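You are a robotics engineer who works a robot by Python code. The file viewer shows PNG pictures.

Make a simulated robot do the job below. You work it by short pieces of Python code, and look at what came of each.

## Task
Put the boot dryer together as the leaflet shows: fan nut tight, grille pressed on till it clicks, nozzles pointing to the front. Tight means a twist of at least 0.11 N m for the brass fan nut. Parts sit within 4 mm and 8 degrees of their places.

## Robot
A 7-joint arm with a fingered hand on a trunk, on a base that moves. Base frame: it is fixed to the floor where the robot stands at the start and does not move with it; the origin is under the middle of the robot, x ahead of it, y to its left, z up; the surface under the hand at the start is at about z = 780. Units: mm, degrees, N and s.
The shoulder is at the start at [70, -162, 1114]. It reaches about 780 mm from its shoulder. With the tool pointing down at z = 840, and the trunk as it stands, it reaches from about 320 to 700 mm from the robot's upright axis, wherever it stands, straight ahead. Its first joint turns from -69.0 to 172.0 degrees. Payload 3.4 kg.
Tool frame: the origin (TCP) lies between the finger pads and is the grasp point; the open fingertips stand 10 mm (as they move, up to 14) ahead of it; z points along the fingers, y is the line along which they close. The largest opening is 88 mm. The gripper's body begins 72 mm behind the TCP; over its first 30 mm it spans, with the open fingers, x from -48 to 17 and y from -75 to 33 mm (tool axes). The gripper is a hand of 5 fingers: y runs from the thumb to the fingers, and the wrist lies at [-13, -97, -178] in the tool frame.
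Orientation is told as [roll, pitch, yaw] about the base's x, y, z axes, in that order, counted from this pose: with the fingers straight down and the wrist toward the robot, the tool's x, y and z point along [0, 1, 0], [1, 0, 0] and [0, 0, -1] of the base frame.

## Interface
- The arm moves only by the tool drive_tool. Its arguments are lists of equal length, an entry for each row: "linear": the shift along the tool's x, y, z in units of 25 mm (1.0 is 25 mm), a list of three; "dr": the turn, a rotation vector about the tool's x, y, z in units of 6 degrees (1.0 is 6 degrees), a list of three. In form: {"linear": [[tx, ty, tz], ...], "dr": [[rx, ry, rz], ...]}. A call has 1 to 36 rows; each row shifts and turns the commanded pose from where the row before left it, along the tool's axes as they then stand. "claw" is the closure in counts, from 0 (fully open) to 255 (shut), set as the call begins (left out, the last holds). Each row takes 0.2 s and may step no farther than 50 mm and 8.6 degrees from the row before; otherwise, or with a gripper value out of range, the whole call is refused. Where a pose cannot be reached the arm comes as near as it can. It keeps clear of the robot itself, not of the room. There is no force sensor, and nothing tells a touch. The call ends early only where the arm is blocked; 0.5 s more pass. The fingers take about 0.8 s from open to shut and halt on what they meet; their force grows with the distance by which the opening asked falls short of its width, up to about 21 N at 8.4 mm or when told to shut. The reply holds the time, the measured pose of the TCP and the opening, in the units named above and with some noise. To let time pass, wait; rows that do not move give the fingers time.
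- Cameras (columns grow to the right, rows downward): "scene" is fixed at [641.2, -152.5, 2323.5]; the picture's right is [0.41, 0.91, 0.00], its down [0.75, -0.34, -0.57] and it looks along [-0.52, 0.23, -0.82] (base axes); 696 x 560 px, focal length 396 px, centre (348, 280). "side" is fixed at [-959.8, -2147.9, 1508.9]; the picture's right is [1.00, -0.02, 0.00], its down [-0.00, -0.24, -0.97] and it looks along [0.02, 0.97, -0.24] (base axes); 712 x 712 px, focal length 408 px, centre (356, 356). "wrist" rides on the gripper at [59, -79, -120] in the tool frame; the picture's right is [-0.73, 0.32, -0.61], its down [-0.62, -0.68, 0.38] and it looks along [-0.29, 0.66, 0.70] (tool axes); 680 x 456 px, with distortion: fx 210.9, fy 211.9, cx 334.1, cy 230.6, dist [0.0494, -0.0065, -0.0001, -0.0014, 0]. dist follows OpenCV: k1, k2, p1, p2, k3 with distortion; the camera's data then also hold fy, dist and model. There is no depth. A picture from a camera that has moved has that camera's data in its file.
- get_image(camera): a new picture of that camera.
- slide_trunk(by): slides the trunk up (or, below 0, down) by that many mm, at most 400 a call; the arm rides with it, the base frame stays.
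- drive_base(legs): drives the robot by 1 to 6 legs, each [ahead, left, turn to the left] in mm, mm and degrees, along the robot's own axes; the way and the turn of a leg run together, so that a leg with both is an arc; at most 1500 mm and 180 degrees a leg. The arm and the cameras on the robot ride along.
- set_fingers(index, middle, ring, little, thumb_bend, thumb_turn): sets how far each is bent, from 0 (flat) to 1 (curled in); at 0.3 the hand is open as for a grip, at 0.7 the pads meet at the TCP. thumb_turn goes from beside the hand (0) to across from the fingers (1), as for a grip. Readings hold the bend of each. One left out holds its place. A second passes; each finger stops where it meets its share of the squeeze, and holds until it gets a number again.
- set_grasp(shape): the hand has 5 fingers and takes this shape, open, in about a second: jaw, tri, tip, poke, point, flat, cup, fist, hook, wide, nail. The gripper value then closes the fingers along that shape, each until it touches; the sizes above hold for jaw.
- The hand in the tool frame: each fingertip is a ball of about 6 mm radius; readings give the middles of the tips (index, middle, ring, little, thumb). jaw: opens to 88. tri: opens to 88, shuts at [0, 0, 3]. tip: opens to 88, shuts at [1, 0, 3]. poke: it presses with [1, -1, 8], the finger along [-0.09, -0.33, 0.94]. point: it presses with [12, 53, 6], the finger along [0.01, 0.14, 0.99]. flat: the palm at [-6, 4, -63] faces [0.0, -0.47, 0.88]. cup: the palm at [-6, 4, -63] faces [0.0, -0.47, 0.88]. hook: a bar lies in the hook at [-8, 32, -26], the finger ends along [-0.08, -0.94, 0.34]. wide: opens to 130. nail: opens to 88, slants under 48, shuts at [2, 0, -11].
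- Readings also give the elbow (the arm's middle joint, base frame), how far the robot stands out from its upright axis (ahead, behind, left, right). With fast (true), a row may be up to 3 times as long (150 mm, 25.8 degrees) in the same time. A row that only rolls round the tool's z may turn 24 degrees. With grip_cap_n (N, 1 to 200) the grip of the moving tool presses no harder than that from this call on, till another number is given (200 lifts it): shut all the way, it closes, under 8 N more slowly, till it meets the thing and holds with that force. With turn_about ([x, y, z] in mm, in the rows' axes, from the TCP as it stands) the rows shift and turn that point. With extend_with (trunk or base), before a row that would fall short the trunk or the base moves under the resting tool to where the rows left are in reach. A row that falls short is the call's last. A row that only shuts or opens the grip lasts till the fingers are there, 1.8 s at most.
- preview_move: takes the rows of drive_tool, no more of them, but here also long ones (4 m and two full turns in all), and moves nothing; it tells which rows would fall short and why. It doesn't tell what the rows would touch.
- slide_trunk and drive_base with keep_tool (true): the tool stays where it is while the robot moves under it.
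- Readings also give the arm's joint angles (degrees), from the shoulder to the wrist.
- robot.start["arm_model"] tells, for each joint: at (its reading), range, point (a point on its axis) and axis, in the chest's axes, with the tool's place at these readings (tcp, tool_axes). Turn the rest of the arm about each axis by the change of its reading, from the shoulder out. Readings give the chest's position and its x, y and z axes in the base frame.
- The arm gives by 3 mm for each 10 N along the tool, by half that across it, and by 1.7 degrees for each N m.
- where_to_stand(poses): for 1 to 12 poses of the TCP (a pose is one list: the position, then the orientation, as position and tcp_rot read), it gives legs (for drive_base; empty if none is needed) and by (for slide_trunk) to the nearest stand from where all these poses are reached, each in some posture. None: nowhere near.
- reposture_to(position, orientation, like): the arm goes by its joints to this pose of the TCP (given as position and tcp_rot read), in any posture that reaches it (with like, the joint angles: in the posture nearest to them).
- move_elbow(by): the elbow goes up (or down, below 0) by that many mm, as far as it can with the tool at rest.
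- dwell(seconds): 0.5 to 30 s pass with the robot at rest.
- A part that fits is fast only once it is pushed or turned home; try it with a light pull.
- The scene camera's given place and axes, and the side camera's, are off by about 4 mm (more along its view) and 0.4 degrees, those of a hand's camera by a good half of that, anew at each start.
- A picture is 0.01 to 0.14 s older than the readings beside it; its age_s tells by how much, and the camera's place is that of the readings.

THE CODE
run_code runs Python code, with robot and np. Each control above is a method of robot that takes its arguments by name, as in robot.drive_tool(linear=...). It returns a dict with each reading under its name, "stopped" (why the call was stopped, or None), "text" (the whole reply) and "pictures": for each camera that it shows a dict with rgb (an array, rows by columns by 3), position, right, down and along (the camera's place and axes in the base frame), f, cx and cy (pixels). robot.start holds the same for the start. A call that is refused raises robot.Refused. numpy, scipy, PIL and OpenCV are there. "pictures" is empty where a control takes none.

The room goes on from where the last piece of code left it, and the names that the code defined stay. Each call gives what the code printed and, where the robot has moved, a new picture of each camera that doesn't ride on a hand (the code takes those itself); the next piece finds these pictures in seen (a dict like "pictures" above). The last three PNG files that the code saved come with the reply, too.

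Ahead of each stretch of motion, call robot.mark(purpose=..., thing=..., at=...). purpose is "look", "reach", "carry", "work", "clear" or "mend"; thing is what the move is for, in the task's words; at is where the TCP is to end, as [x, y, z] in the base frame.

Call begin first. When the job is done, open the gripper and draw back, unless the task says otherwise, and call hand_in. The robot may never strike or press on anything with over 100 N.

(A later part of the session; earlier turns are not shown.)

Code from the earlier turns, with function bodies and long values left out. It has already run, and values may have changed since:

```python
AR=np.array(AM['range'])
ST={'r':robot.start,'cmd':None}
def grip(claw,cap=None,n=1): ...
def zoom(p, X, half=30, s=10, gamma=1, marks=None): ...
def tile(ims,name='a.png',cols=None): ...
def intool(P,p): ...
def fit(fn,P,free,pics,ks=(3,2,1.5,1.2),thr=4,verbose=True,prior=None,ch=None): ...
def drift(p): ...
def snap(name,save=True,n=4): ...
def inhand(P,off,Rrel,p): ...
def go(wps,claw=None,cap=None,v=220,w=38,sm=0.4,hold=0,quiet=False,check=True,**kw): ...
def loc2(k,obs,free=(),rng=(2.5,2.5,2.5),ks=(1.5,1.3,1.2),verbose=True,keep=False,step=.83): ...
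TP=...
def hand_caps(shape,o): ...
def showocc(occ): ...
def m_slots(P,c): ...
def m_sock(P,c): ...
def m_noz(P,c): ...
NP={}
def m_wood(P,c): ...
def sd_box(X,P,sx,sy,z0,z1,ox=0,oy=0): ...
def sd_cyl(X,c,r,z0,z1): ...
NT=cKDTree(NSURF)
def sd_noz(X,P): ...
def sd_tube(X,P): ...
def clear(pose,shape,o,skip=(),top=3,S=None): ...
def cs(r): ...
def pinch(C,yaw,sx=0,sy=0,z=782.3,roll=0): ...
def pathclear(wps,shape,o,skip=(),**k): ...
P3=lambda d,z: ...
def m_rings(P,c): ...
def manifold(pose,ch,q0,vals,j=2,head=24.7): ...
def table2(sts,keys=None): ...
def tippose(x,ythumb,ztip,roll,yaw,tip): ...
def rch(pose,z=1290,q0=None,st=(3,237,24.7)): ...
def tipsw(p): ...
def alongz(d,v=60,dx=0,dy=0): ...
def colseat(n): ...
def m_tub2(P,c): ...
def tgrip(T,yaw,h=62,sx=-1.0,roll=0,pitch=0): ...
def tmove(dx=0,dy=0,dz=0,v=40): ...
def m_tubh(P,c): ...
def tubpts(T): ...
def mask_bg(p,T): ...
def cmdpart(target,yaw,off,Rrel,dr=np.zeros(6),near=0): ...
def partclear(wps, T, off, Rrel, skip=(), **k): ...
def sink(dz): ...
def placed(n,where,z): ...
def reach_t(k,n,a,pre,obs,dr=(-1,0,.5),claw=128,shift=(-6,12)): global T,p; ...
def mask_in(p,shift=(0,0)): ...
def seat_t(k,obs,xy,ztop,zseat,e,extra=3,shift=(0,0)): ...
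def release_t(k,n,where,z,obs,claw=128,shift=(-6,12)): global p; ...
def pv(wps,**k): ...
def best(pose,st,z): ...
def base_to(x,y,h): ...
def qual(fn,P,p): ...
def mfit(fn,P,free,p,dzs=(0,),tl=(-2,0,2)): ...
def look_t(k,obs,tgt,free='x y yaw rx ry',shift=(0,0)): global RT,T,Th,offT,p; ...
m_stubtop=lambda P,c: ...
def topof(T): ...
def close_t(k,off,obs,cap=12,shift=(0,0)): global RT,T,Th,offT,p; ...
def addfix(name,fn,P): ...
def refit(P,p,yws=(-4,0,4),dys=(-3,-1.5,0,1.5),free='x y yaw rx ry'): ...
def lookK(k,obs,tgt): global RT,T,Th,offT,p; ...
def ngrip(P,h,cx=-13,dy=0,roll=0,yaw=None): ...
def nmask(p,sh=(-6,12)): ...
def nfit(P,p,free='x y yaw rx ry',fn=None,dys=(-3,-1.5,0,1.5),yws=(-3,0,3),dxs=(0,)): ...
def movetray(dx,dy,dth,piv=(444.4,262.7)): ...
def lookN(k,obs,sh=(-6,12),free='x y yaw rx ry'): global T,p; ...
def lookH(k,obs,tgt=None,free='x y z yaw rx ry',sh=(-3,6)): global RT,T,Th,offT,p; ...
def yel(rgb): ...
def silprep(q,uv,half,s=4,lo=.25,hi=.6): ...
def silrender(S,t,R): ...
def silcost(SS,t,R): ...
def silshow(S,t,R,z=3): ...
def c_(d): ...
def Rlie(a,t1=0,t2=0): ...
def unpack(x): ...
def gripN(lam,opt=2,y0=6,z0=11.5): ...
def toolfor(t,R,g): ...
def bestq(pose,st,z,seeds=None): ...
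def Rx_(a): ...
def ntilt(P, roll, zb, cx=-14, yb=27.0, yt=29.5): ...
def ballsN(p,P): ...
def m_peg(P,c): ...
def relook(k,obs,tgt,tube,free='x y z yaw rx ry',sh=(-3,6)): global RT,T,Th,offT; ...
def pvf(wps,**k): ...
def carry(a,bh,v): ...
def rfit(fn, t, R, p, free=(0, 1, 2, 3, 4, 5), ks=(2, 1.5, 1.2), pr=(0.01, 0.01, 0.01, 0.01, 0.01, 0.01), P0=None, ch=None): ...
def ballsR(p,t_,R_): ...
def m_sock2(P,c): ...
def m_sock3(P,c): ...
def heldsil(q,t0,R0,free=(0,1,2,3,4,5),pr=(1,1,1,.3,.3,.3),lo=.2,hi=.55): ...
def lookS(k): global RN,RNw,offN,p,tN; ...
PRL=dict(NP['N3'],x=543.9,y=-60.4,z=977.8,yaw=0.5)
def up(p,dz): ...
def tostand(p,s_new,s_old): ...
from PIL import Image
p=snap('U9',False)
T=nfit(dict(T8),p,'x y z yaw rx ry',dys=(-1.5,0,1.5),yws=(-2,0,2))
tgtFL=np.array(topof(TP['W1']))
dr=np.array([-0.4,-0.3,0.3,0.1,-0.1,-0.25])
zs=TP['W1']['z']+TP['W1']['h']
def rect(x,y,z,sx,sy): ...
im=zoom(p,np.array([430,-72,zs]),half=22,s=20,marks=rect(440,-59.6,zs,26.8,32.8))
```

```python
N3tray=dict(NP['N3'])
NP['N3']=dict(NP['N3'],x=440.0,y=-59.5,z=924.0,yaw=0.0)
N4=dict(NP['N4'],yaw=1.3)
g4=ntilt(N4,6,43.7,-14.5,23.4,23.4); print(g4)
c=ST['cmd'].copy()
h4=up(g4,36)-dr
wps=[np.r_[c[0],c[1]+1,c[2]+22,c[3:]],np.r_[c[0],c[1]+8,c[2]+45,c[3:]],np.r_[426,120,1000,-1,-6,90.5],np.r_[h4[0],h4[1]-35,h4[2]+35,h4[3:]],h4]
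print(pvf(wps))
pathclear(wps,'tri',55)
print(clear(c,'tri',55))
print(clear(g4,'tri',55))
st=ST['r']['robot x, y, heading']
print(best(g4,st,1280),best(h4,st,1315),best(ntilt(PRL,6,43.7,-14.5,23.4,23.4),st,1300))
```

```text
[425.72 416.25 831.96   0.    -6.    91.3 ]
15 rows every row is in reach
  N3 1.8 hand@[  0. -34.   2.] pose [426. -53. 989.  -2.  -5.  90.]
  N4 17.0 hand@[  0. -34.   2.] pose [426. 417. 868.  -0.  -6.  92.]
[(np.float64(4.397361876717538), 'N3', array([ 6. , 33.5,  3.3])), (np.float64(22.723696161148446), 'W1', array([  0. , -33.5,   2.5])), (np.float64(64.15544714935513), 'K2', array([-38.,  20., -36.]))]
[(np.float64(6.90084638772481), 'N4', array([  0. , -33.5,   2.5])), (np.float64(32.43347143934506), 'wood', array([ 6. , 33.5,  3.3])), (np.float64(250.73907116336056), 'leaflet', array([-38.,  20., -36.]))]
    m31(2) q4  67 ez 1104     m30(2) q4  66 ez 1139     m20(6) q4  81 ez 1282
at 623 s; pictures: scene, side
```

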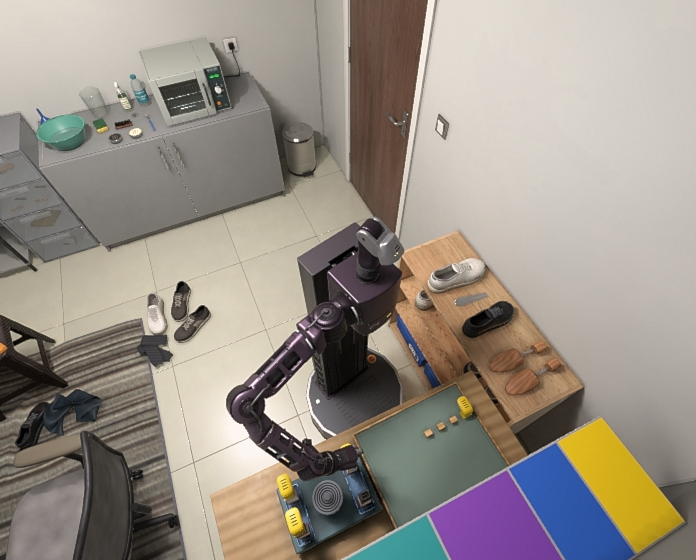

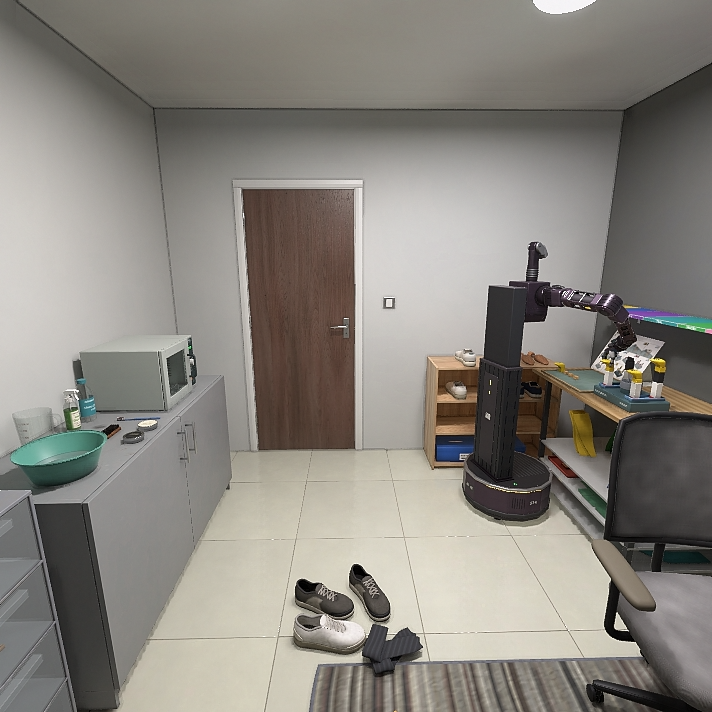

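```python
wps=[np.r_[c[0],c[1]+2,c[2]+25,c[3:]],np.r_[c[0],c[1]+3,c[2]+55,c[3:]],np.r_[426,130,1005,-1,-6,90.5],np.r_[h4[0],h4[1]-35,h4[2]+35,h4[3:]],h4]
print(pvf(wps))
pathclear(wps,'tri',58)
robot.mark(purpose='clear',thing='nozzle',at=[float(v) for v in wps[1][:3]])
grip(92,n=2)
p=snap('U15',False); nmask(p,(-3,6)); loc2('U15',['w1s','grR','k2s'])
Tq=nfit(dict(NP['N3'],rx=0,ry=0),p,'x y z yaw rx ry',dys=(-1.5,0,1.5),yws=(-2,0,2))
Image.fromarray(robot.get_image(camera='wrist')['pictures']['wrist']['rgb'][200:380,230:430]).resize((1200,1080),Image.LANCZOS).save('a.png')
```

```text
15 rows every row is in reach
  N3 5.4 hand@[ 6. 35.  3.] pose [426. -62. 975.  -2.  -5.  90.]
  N4 17.9 hand@[  0. -35.   2.] pose [426. 417. 868.  -0.  -6.  92.]
t 624.6 pos [426.0, -62.7, 963.2] rot [-2.2, -5.5, 89.6] open 54.1 stop None q [98.5, 85.8, -138.7, 103.8, -41.0, 37.3, 80.9] chest [22.6, 152.0, 1314.9]
  cmd [425.74 -62.82 963.84  -2.11  -5.41  89.6 ] meas-cmd [ 0.26  0.12 -0.64 -0.09 -0.09 -0.  ]
  tips [[7.5, 34.0, 3.1], [-6.9, 33.9, 3.1], [-21.1, -6.8, -47.5], [-30.7, -6.5, -53.1], [0.0, -33.9, 1.9]] bend [0.44, 0.45, 0.96, 0.97, 0.46, 0.99]

U15 c-HE [ 0.44 -0.33  0.29  0.    0.02  0.02] sd [0.14 0.1  0.2 ]
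res w1s/U15:102:0.39 grR/U15:89:0.19 k2s/U15:69:0.68
grid [-0.01 -0.01  0.82] tool [424.79 -62.83 963.35] [-2.15 -5.56 89.54] drift [-0.95 -0.01 -0.49 -0.05 -0.16 -0.07]
[22, 22, 22, 22, 22, 19, 16, 14]
x=440.19(0.51) y=-59.58(0.55) z=925.53(1.12) yaw=-0.35(0.43) rx=0.08(0.48) ry=-0.01(0.16) | n 31 res 0.16
at 625 s; pictures: scene, side, a.png
```

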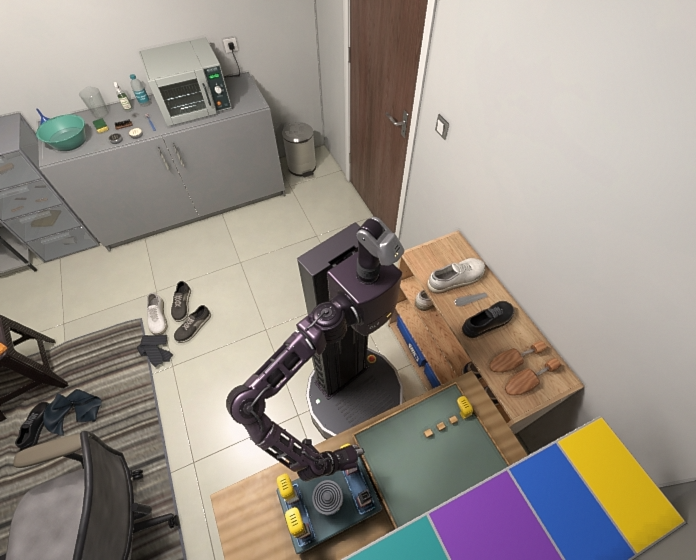

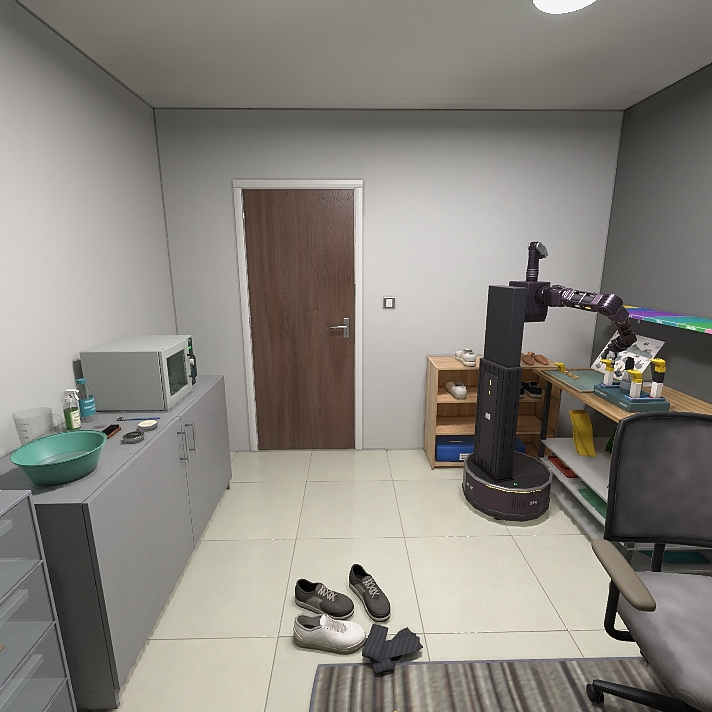

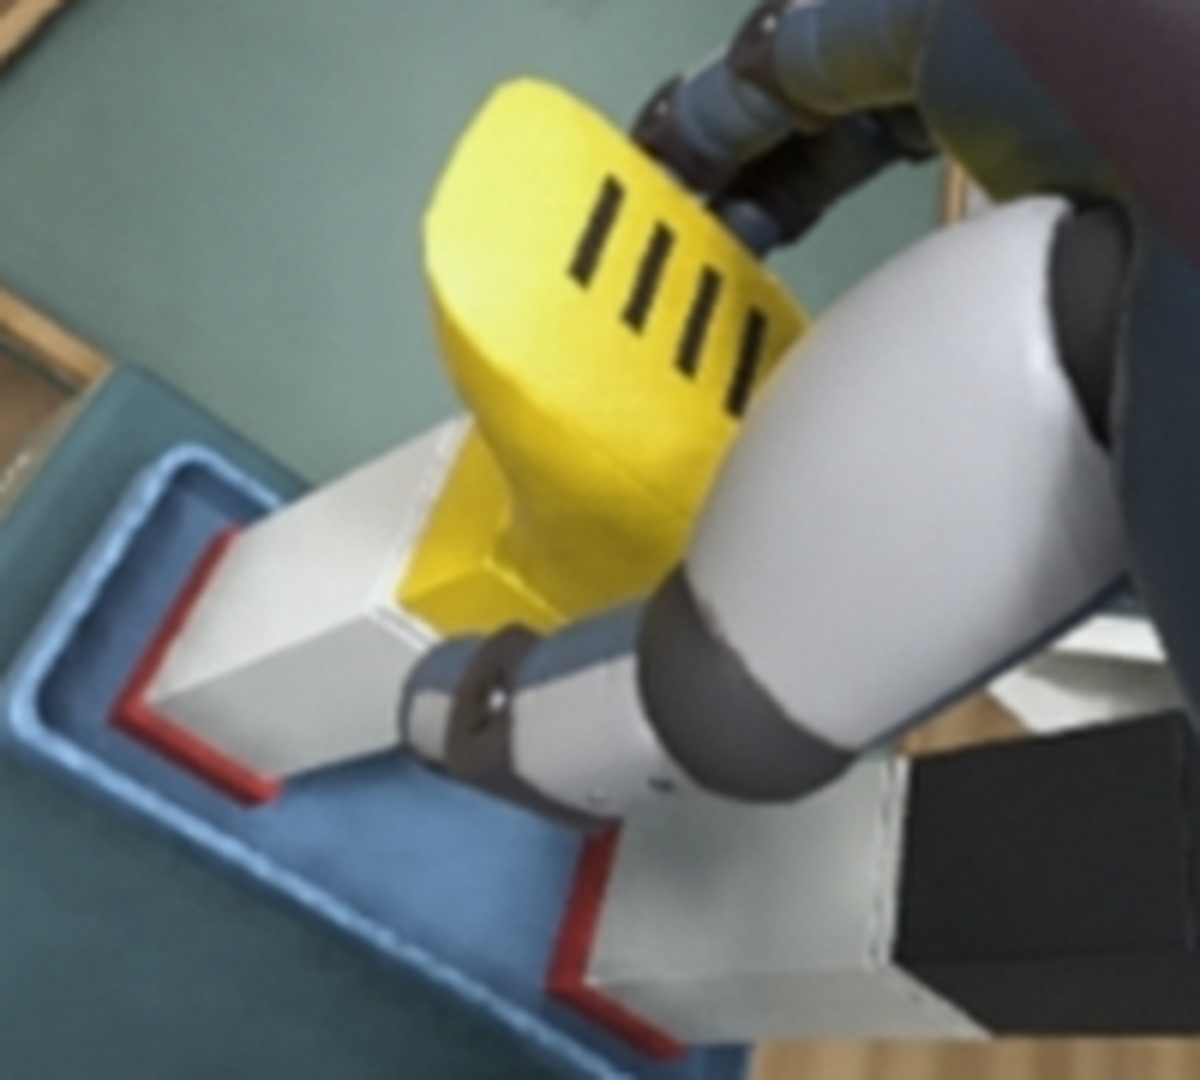

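```python
robot.mark(purpose='reach',thing='nozzle',at=[float(v) for v in g4[:3]])
go(wps,v=200)
T=dict(N4)
lookN('V1',['n4'])
print(ballsN(p,T))
Image.fromarray(robot.get_image(camera='wrist')['pictures']['wrist']['rgb'][150:400,200:480]).resize((1120,1000),Image.LANCZOS).save('a.png')
```

```text
t 629.4 pos [426.6, 417.2, 866.5] rot [-0.2, -5.9, 91.5] open 54.1 stop None q [49.7, 7.6, -83.9, 67.8, -111.3, 34.9, 155.9] chest [23.0, 154.3, 1312.1]
  cmd [426.12 416.55 867.66  -0.1   -5.9   91.55] meas-cmd [ 0.48  0.65 -1.16 -0.1  -0.   -0.05]

V1 c-HE [ 0.59 -0.59  0.23 -0.    0.    0.  ] sd [0.21 0.33 0.53]
res n4/V1:72:0.29
grid [ 1.65  2.48 -2.5 ] tool [426.05 415.92 866.85] [-0.2  -5.96 91.42] drift [-0.07 -0.64 -0.8  -0.1  -0.06 -0.13]
[70, 70, 70, 70, 70, 70, 65, 64]
x=439.95(0.26) y=417.38(0.16) yaw=1.90(0.49) rx=0.03(0.27) ry=0.21(0.23) | n 98 res 0.27
in tool [-13.66  -7.12  79.07] dyaw 0.48219814685997164
[[-21.4  33.2  79.7]
 [ -7.   33.   79.7]
 [-15.5 -34.4  73.6]]
at 629 s; pictures: scene, side, a.png
```

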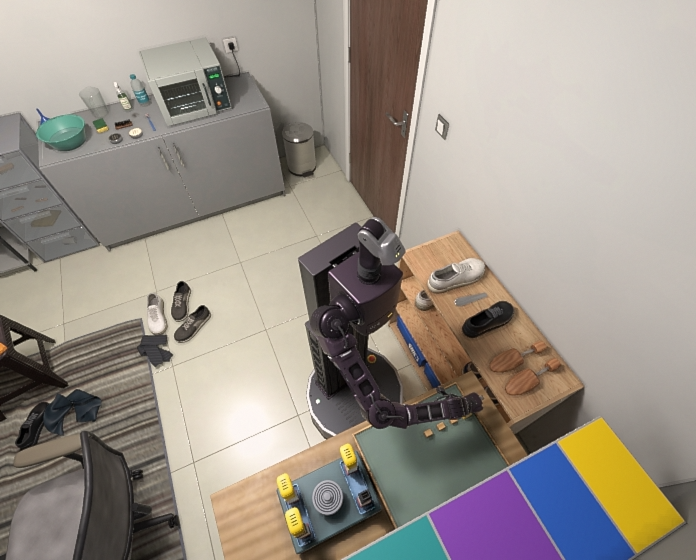

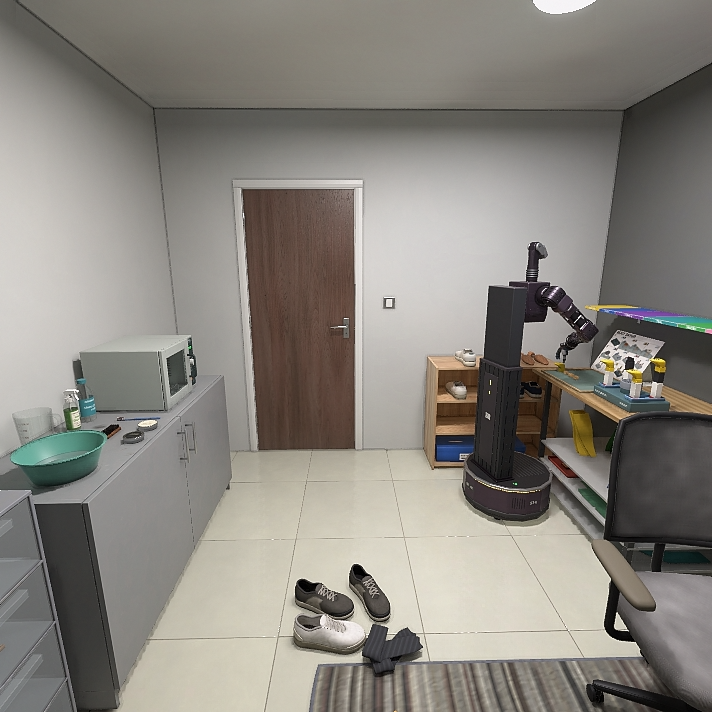

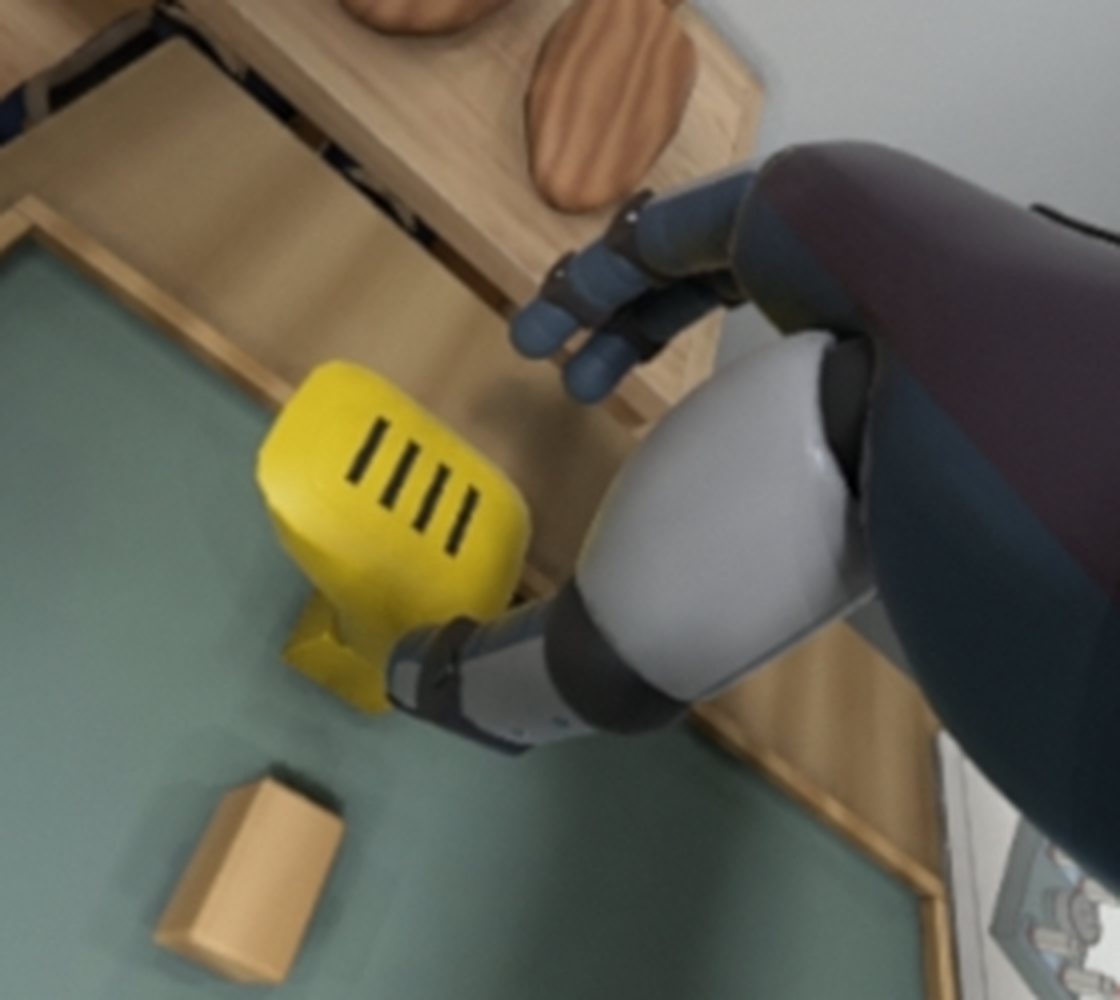

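```python
print(AR)
tgtRL=np.array(topof(TP['K2'])); print(tgtRL)
hvR=ntilt(dict(PRL,z=tgtRL[2]+8),6,43.7,-14.5,23.4,23.4); print(hvR)
c=ST['cmd'].copy()
wpsR=[np.r_[c[0]+2,c[1]-25,c[2]+40,c[3:]], np.r_[475,170,1030,(c[3:]+hvR[3:])/2], np.r_[hvR[0]-5,hvR[1]+45,hvR[2]+28,hvR[3:]], up(hvR,16), hvR]
print(pvf(wpsR))
T4=dict(T)
sink(35)
T=dict(T4)
lookN('V2',['n4'])
print(ballsN(p,T)); print(ballsN(p,T4))
```

```text
[[ -66.  170.]
 [ -23.  147.]
 [-147.  147.]
 [   2.  144.]
 [-164.  164.]
 [ -81.   81.]
 [-172.  172.]]
[543.84 -60.37 994.84]
[ 529.4   -60.73 1047.28    0.     -6.     90.5 ]
15 rows every row is in reach
t 630.5 pos [426.5, 417.0, 832.1] rot [-0.2, -5.9, 91.4] open 54.1 stop None q [49.6, 7.5, -83.8, 67.4, -111.0, 34.7, 155.5] chest [23.5, 154.4, 1281.5]
  cmd [426.12 416.55 832.66  -0.1   -5.9   91.55] meas-cmd [ 0.38  0.45 -0.56 -0.1  -0.   -0.15]

V2 c-HE [-0.21 -0.48  0.   -0.   -0.    0.  ] sd [0.23 0.37 0.46]
res n4/V2:57:0.22
grid [ 0.82  2.48 -2.5 ] tool [425.99 416.11 832.88] [-0.2  -5.95 91.35] drift [-0.13 -0.44  0.22 -0.1  -0.05 -0.2 ]
[56, 56, 56, 56, 56, 56, 56, 51]
x=440.19(0.16) y=416.97(0.27) yaw=1.24(0.44) rx=-0.13(0.26) ry=-0.01(0.13) | n 72 res 0.21
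in tool [-14.06  -4.17  45.22] dyaw -0.1081981137728576
[[-21.8  33.5  45.8]
 [ -7.4  33.4  45.9]
 [-15.1 -34.1  39.6]]
[[-21.3  33.4  45.7]
 [ -6.9  33.2  45.8]
 [-15.5 -34.3  39.6]]
at 630 s; pictures: scene, side
```

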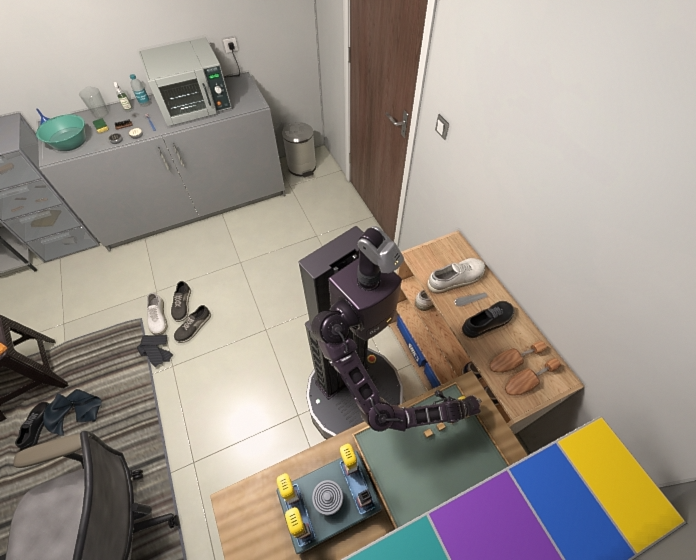

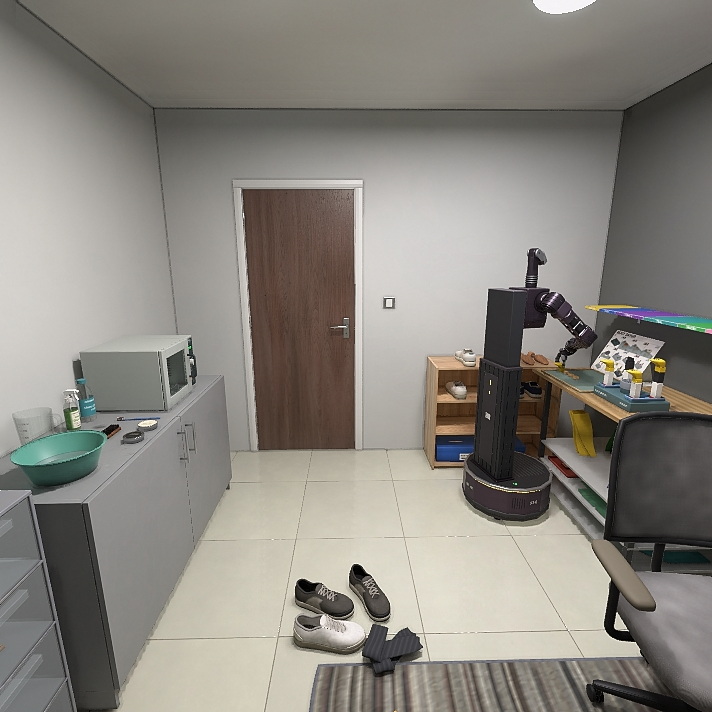

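```python
grip(255,cap=10,n=2)
p=snap('V3',False); nmask(p,(-3,6)); loc2('V3',['n4'])
T=nfit(dict(T),p,'x y z yaw rx ry',dys=(-1.5,0,1.5),yws=(-2,0,2))
print(ballsN(p,T)); print(drift(p))
```

```text
t 632.9 pos [426.0, 416.3, 832.2] rot [-0.2, -5.9, 91.5] open 36.0 stop None q [49.5, 7.6, -83.9, 67.6, -111.2, 34.6, 155.6] chest [23.7, 154.5, 1281.5]
  cmd [426.12 416.55 832.66  -0.1   -5.9   91.55] meas-cmd [-0.12 -0.25 -0.46 -0.1  -0.   -0.05]
  tips [[6.8, 23.0, 3.5], [-7.2, 25.2, 3.6], [-21.3, -5.8, -54.4], [-29.7, -6.4, -58.0], [0.2, -24.4, 2.1]] bend [0.54, 0.54, 1.0, 1.0, 0.53, 1.0]

V3 c-HE [-0.1   0.53  0.05 -0.    0.01  0.  ] sd [0.24 0.37 0.47]
res n4/V3:59:0.23
grid [-0.84 -2.5   1.65] tool [425.53 416.6  833.01] [-0.21 -5.98 91.49] drift [-0.58  0.05  0.35 -0.11 -0.08 -0.06]
[65, 65, 65, 65, 65, 56, 56, 55]
x=440.50(0.19) y=417.41(0.19) z=788.12(0.36) yaw=1.83(0.30) rx=0.43(0.21) ry=-0.51(0.10) | n 83 res 0.17
[[-21.2  23.3  43.8]
 [ -7.2  25.4  43.8]
 [-15.  -24.1  40.6]]
[-0.58  0.05  0.35 -0.11 -0.08 -0.06]
at 633 s; pictures: scene, side
```

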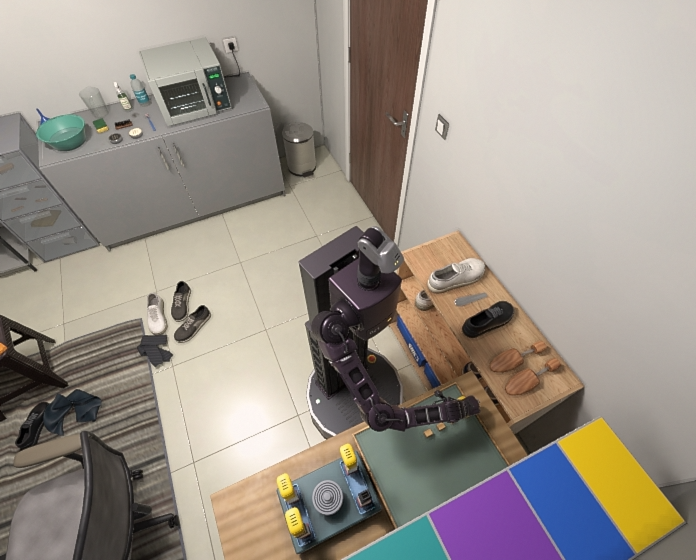

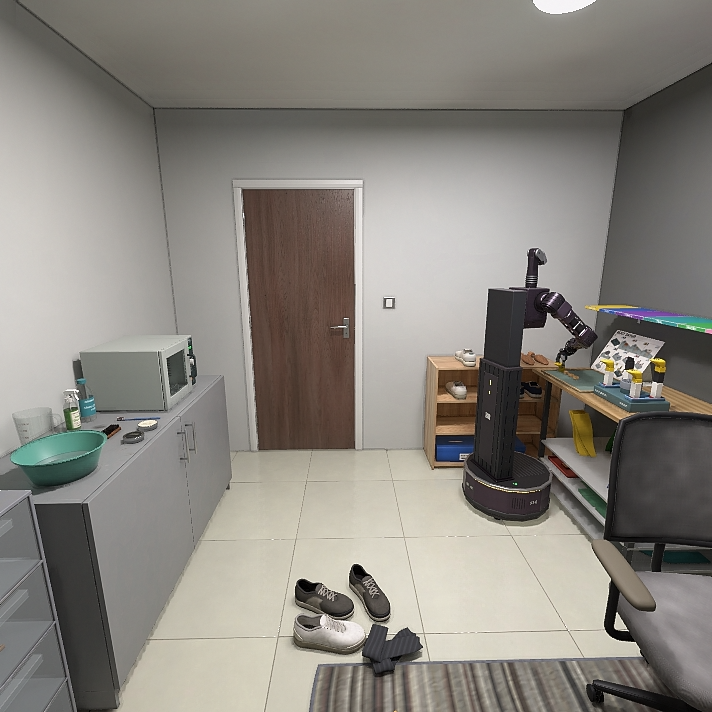

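```python
Th=dict(T); offT,RT=intool(T,p); print(offT)
robot.mark(purpose='carry',thing='nozzle',at=[529,-61,1047])
sink(-55)
print(ST['r']['fingertips'])
p=snap('V4',False)
T=inhand(Th,offT,RT,p); nmask(p,(-3,6))
T=nfit(T,p,'x y z yaw rx ry',dys=(-1.5,0,1.5),yws=(-2,0,2))
o,Rr=intool(T,p); print(o,o-offT); offT,RT=o,Rr
print(ballsN(p,T))
dr=np.array([-0.7,-0.3,-0.5,-0.1,-0.1,-0.05])
hvR=cmdpart([*tgtRL[:2],tgtRL[2]+8],0.5,offT,RT,dr,near=90); print(hvR)
c=ST['cmd'].copy()
wpsR=[np.r_[c[0]+6,c[1]-30,c[2]+35,c[3:]], np.r_[490,160,1040,(c[3:]+hvR[3:])/2], np.r_[hvR[0]-4,hvR[1]+45,hvR[2]+28,hvR[3:]], up(hvR,16), hvR]
print(pvf(wpsR))
pathclear(wpsR,'tri',36,skip=('N4',))
partclear(wpsR,dict(T,hull=NT.data[::9]),offT,RT,skip=('N4',))
```

```text
[-14.82  -4.25  44.74]
t 634.2 pos [426.5, 417.1, 885.5] rot [-0.2, -5.9, 91.5] open 36.0 stop None q [49.6, 7.7, -83.8, 67.9, -111.4, 34.9, 156.0] chest [24.6, 153.4, 1333.5]
  cmd [426.12 416.55 887.66  -0.1   -5.9   91.55] meas-cmd [ 0.38  0.55 -2.16 -0.1  -0.   -0.05]
[[6.8, 23.0, 3.5], [-7.2, 25.2, 3.6], [-20.7, -4.9, -55.0], [-31.2, -4.2, -59.3], [0.2, -24.4, 2.1]]
[64, 64, 64, 64, 64, 64, 64, 54]
x=440.38(0.23) y=416.28(0.22) z=841.34(0.41) yaw=1.87(0.33) rx=0.04(0.24) ry=0.35(0.12) | n 81 res 0.19
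[-13.96  -4.8   44.61] [ 0.86 -0.54 -0.13]
[[-21.   23.6  43.5]
 [ -7.   25.7  43.8]
 [-14.7 -23.7  40.1]]
[ 530.15  -59.89 1048.07   -0.46   -5.78   90.17]
15 rows every row is in reach
  K2 43.1 hand@[  0. -24.   2.] pose [ 530.  -60. 1048.   -0.   -6.   90.]
  wood 90.6 hand@[ 6. 24.  3.] pose [427. 414. 890.  -0.  -6.  92.]
  N3 180.3 hand@[  59.  -79. -120.] pose [ 488.  168. 1034.   -0.   -6.   91.]
  part: K2 9.4 @[ 530.  -60. 1048.] | wood 56.0 @[426. 415. 890.] | W4 63.3 @[ 530.  -60. 1048.] | N3 86.3 @[ 530.  -60. 1048.]
at 634 s; pictures: scene, side
```

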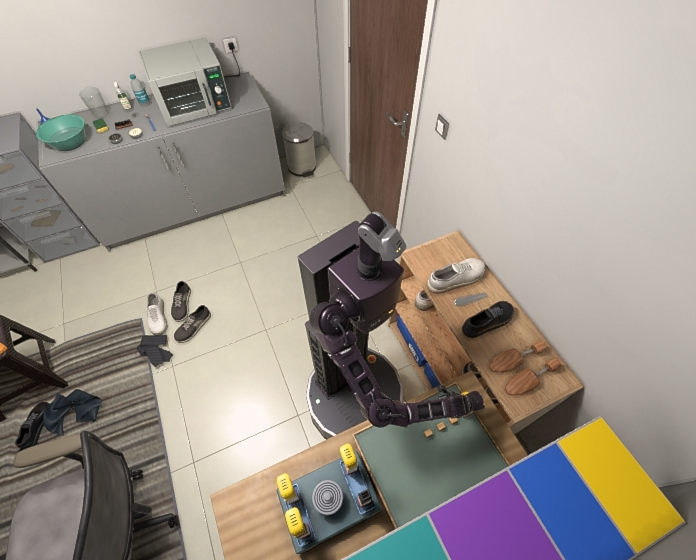

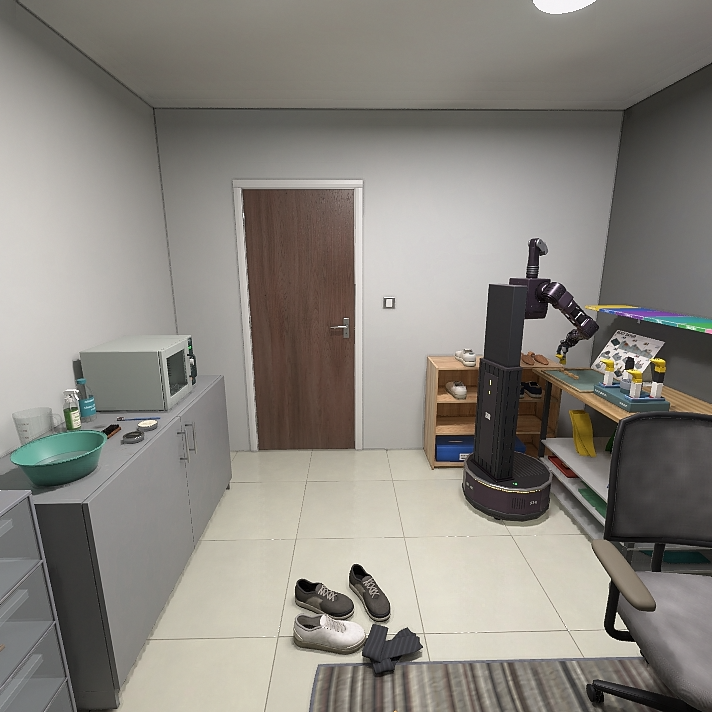

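```python
print(ST['r']['elbow'])
robot.mark(purpose='carry',thing='nozzle',at=[float(v) for v in hvR[:3]])
go(wpsR,v=170)
print(ST['r']['fingertips'],ST['r']['elbow'])
lookH('V5',['k2s','grR','w4s','w1s'],tgtRL)
print(ballsN(p,T))
Image.fromarray(robot.get_image(camera='wrist')['pictures']['wrist']['rgb']).resize((1360,912),Image.LANCZOS).save('a.png')
```

```text
[363.7, 63.6, 1135.6]
t 638.9 pos [529.6, -60.1, 1045.3] rot [-0.3, -5.9, 90.4] open 35.4 stop None q [50.2, 73.9, -62.6, 82.5, -55.2, 66.1, 96.9] chest [24.2, 151.5, 1333.8]
  cmd [ 530.15  -59.89 1048.07   -0.46   -5.78   90.17] meas-cmd [-0.55 -0.21 -2.77  0.16 -0.12  0.23]
[[6.8, 23.0, 3.5], [-7.2, 25.2, 3.6], [-20.8, -4.0, -55.9], [-31.2, -4.2, -59.3], [-1.4, -23.3, 1.7]] [295.3, -239.8, 1273.5]

V5 c-HE [ 0.19 -0.3   0.06 -0.05  0.08 -0.04] sd [0.14 0.14 0.29]
res k2s/V5:79:0.63 grR/V5:183:0.23 w4s/V5:83:1.11 w1s/V5:113:0.49
grid [ 0.82 -0.01 -0.84] tool [ 529.55  -60.74 1045.91] [-0.3  -6.02 90.32] drift [-0.6  -0.85 -2.16  0.15 -0.24  0.15]
[63, 63, 63, 63, 63, 63, 63, 63]
x=543.78(0.22) y=-61.02(0.21) z=1001.51(0.42) yaw=1.64(0.30) rx=0.17(0.22) ry=0.56(0.11) | n 82 res 0.18
off [-13.99  -5.01  44.19] chg [-0.03 -0.22 -0.42]
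ERR [-0.06 -0.65  6.67] yaw 1.64 rx 0.17 ry 0.56
[[-20.9  24.2  43. ]
 [ -6.8  26.1  43.3]
 [-13.7 -22.2  40.2]]
at 639 s; pictures: scene, side, a.png
```

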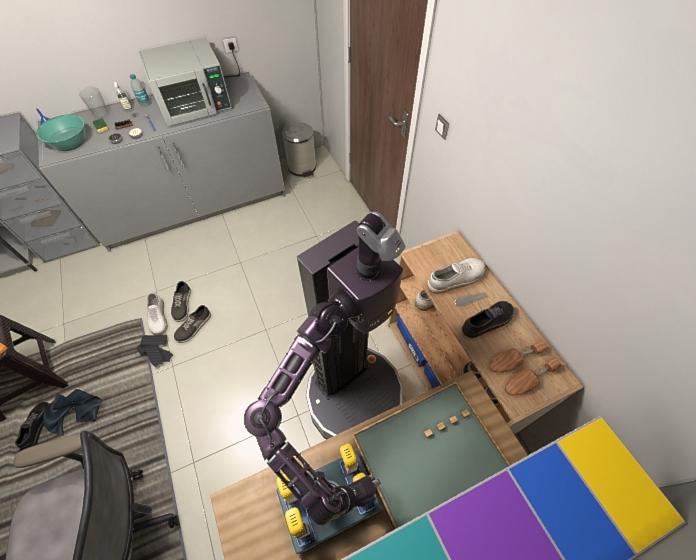

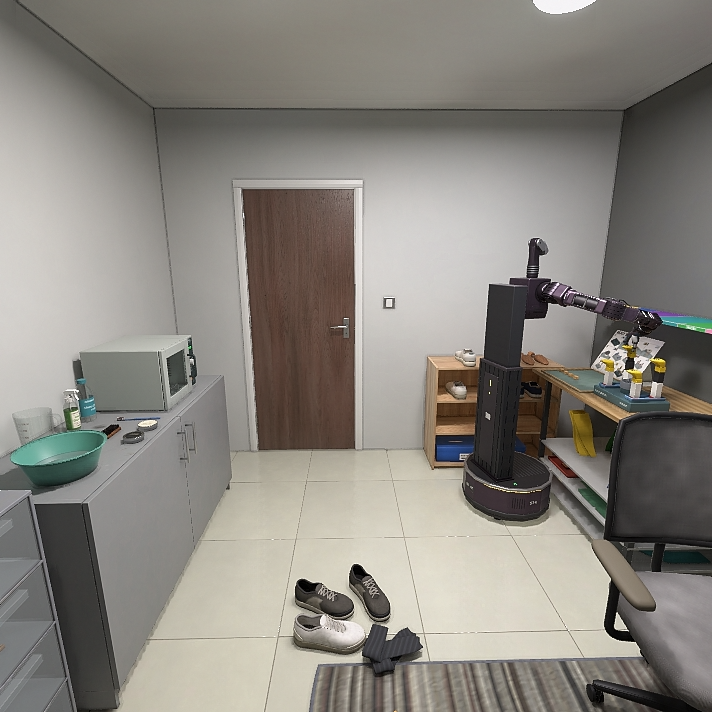

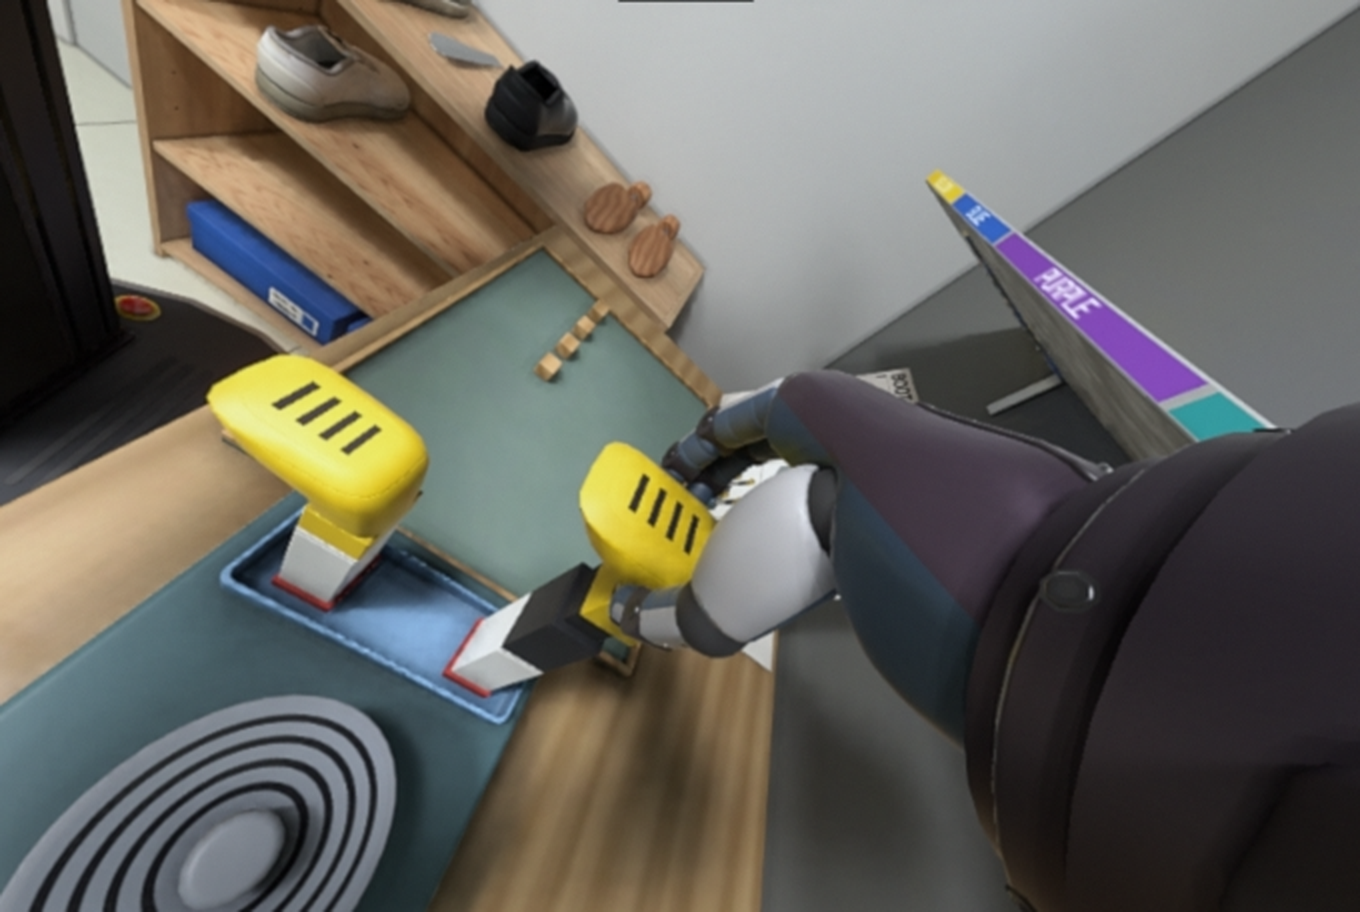

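```python
sink(11.5)
lookH('V6',['k2s','grR','w1s'],tgtRL)
print(ST['r']['fingertips']); print(ballsN(p,T))
```

```text
t 639.7 pos [530.3, -58.7, 1035.1] rot [-0.3, -5.9, 90.4] open 35.4 stop None q [53.0, 74.3, -66.2, 82.9, -54.2, 65.3, 96.8] chest [23.8, 151.7, 1322.1]
  cmd [ 530.15  -59.89 1036.57   -0.46   -5.78   90.17] meas-cmd [ 0.15  1.19 -1.47  0.16 -0.12  0.23]

V6 c-HE [ 1.09 -0.43  0.16 -0.01  0.07  0.03] sd [0.14 0.13 0.31]
res k2s/V6:61:0.95 grR/V6:176:0.22 w1s/V6:116:0.60
grid [ 1.65  0.82 -0.84] tool [ 529.32  -59.42 1035.49] [-0.35 -6.02 90.27] drift [-0.83  0.47 -1.08  0.11 -0.23  0.1 ]
[64, 64, 64, 64, 64, 64, 64, 56]
x=543.57(0.21) y=-59.79(0.20) z=991.09(0.41) yaw=1.54(0.31) rx=0.09(0.21) ry=0.51(0.10) | n 82 res 0.18
off [-13.98  -5.09  44.19] chg [ 0.01 -0.08  0.01]
ERR [-0.28  0.58 -3.75] yaw 1.54 rx 0.09 ry 0.51
[[6.8, 23.0, 3.5], [-7.2, 25.2, 3.6], [-20.8, -4.0, -55.9], [-31.2, -4.2, -59.3], [-1.4, -23.3, 1.7]]
[[-20.9  24.2  43.1]
 [ -6.8  26.1  43.4]
 [-13.7 -22.2  40.2]]
at 640 s; pictures: scene, side
```

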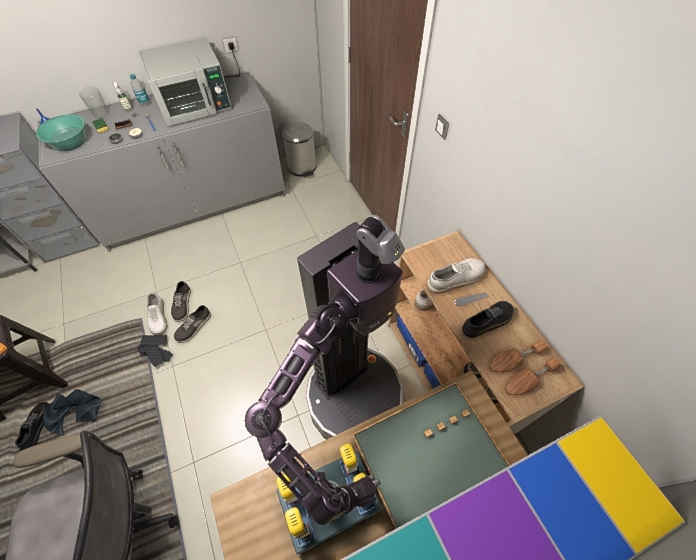

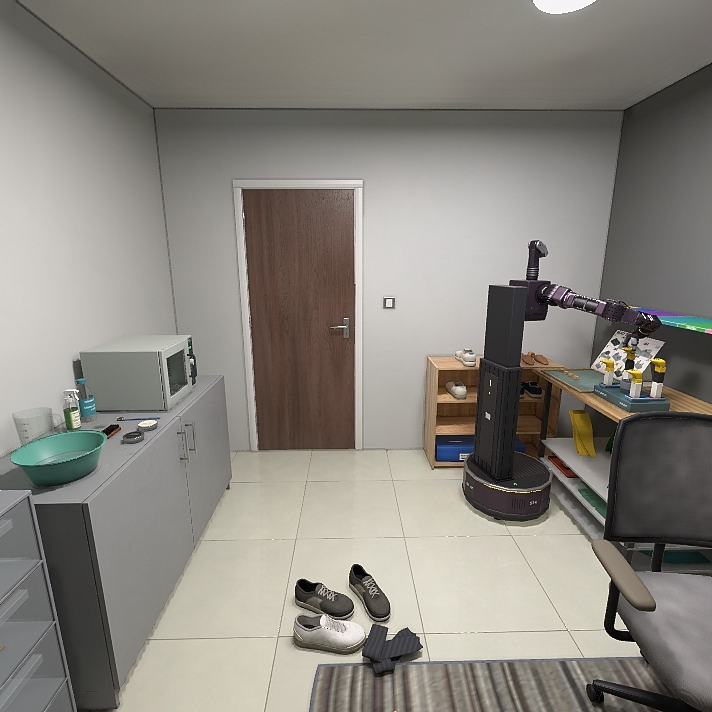

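```python
robot.mark(purpose='work',thing='nozzle',at=[530,-60,1021])
sink(13.3+3.0)
lookH('V7',['grR','w1s','k2s'],tgtRL)
Tq=fit(m_noz,dict(T),'x y z yaw rx ry',[p],ks=(1.5,1.2,1.2),ch='yb')
print(ST['r']['fingertips']); print(ballsN(p,T))
zs=TP['K2']['z']+TP['K2']['h']; print(zs)
tile([zoom(p,np.array([534,-72,zs]),half=30,s=15,marks=rect(543.84,-60.37,zs,26.8,32.8)),zoom(p,np.array([534,-72,zs]),half=30,s=15,gamma=0.6)])
```

```text
t 640.7 pos [529.9, -58.5, 1019.6] rot [-0.4, -5.9, 90.4] open 34.9 stop None q [52.4, 74.2, -65.4, 82.7, -54.4, 65.5, 96.7] chest [23.6, 153.0, 1307.8]
  cmd [ 530.15  -59.89 1020.27   -0.46   -5.78   90.17] meas-cmd [-0.25  1.39 -0.67  0.06 -0.12  0.23]

V7 c-HE [-0.26 -1.07 -0.79 -0.01  0.05  0.05] sd [0.13 0.12 0.29]
res grR/V7:169:0.20 w1s/V7:113:0.41 k2s/V7:55:1.09
grid [-0.01  0.82  0.82] tool [ 529.54  -59.41 1021.01] [-0.44 -6.02 90.29] drift [-0.61  0.48  0.74  0.02 -0.24  0.12]
[37, 34, 30, 30, 30, 29, 28, 23]
x=544.38(0.12) y=-59.58(0.12) z=979.54(0.26) yaw=-0.66(0.18) rx=-1.62(0.15) ry=-2.10(0.05) | n 55 res 0.09
off [-14.53  -4.59  41.32] chg [-0.54  0.49 -2.87]
ERR [  0.54   0.79 -15.3 ] yaw -0.66 rx -1.62 ry -2.10
x=544.37(0.11) y=-59.57(0.12) z=978.59(0.24) yaw=-0.76(0.19) rx=-3.06(0.15) ry=-1.74(0.05) | n 49 res 0.08
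[[6.5, 21.9, 2.8], [-6.8, 22.7, 3.0], [-20.8, -4.0, -55.9], [-30.8, -4.7, -60.6], [-0.1, -23.6, 1.8]]
[[-20.2  20.8  42.3]
 [ -6.9  21.8  41.8]
 [-13.  -24.3  37. ]]
977.8701569895802
at 641 s; pictures: scene, side, a.png
```

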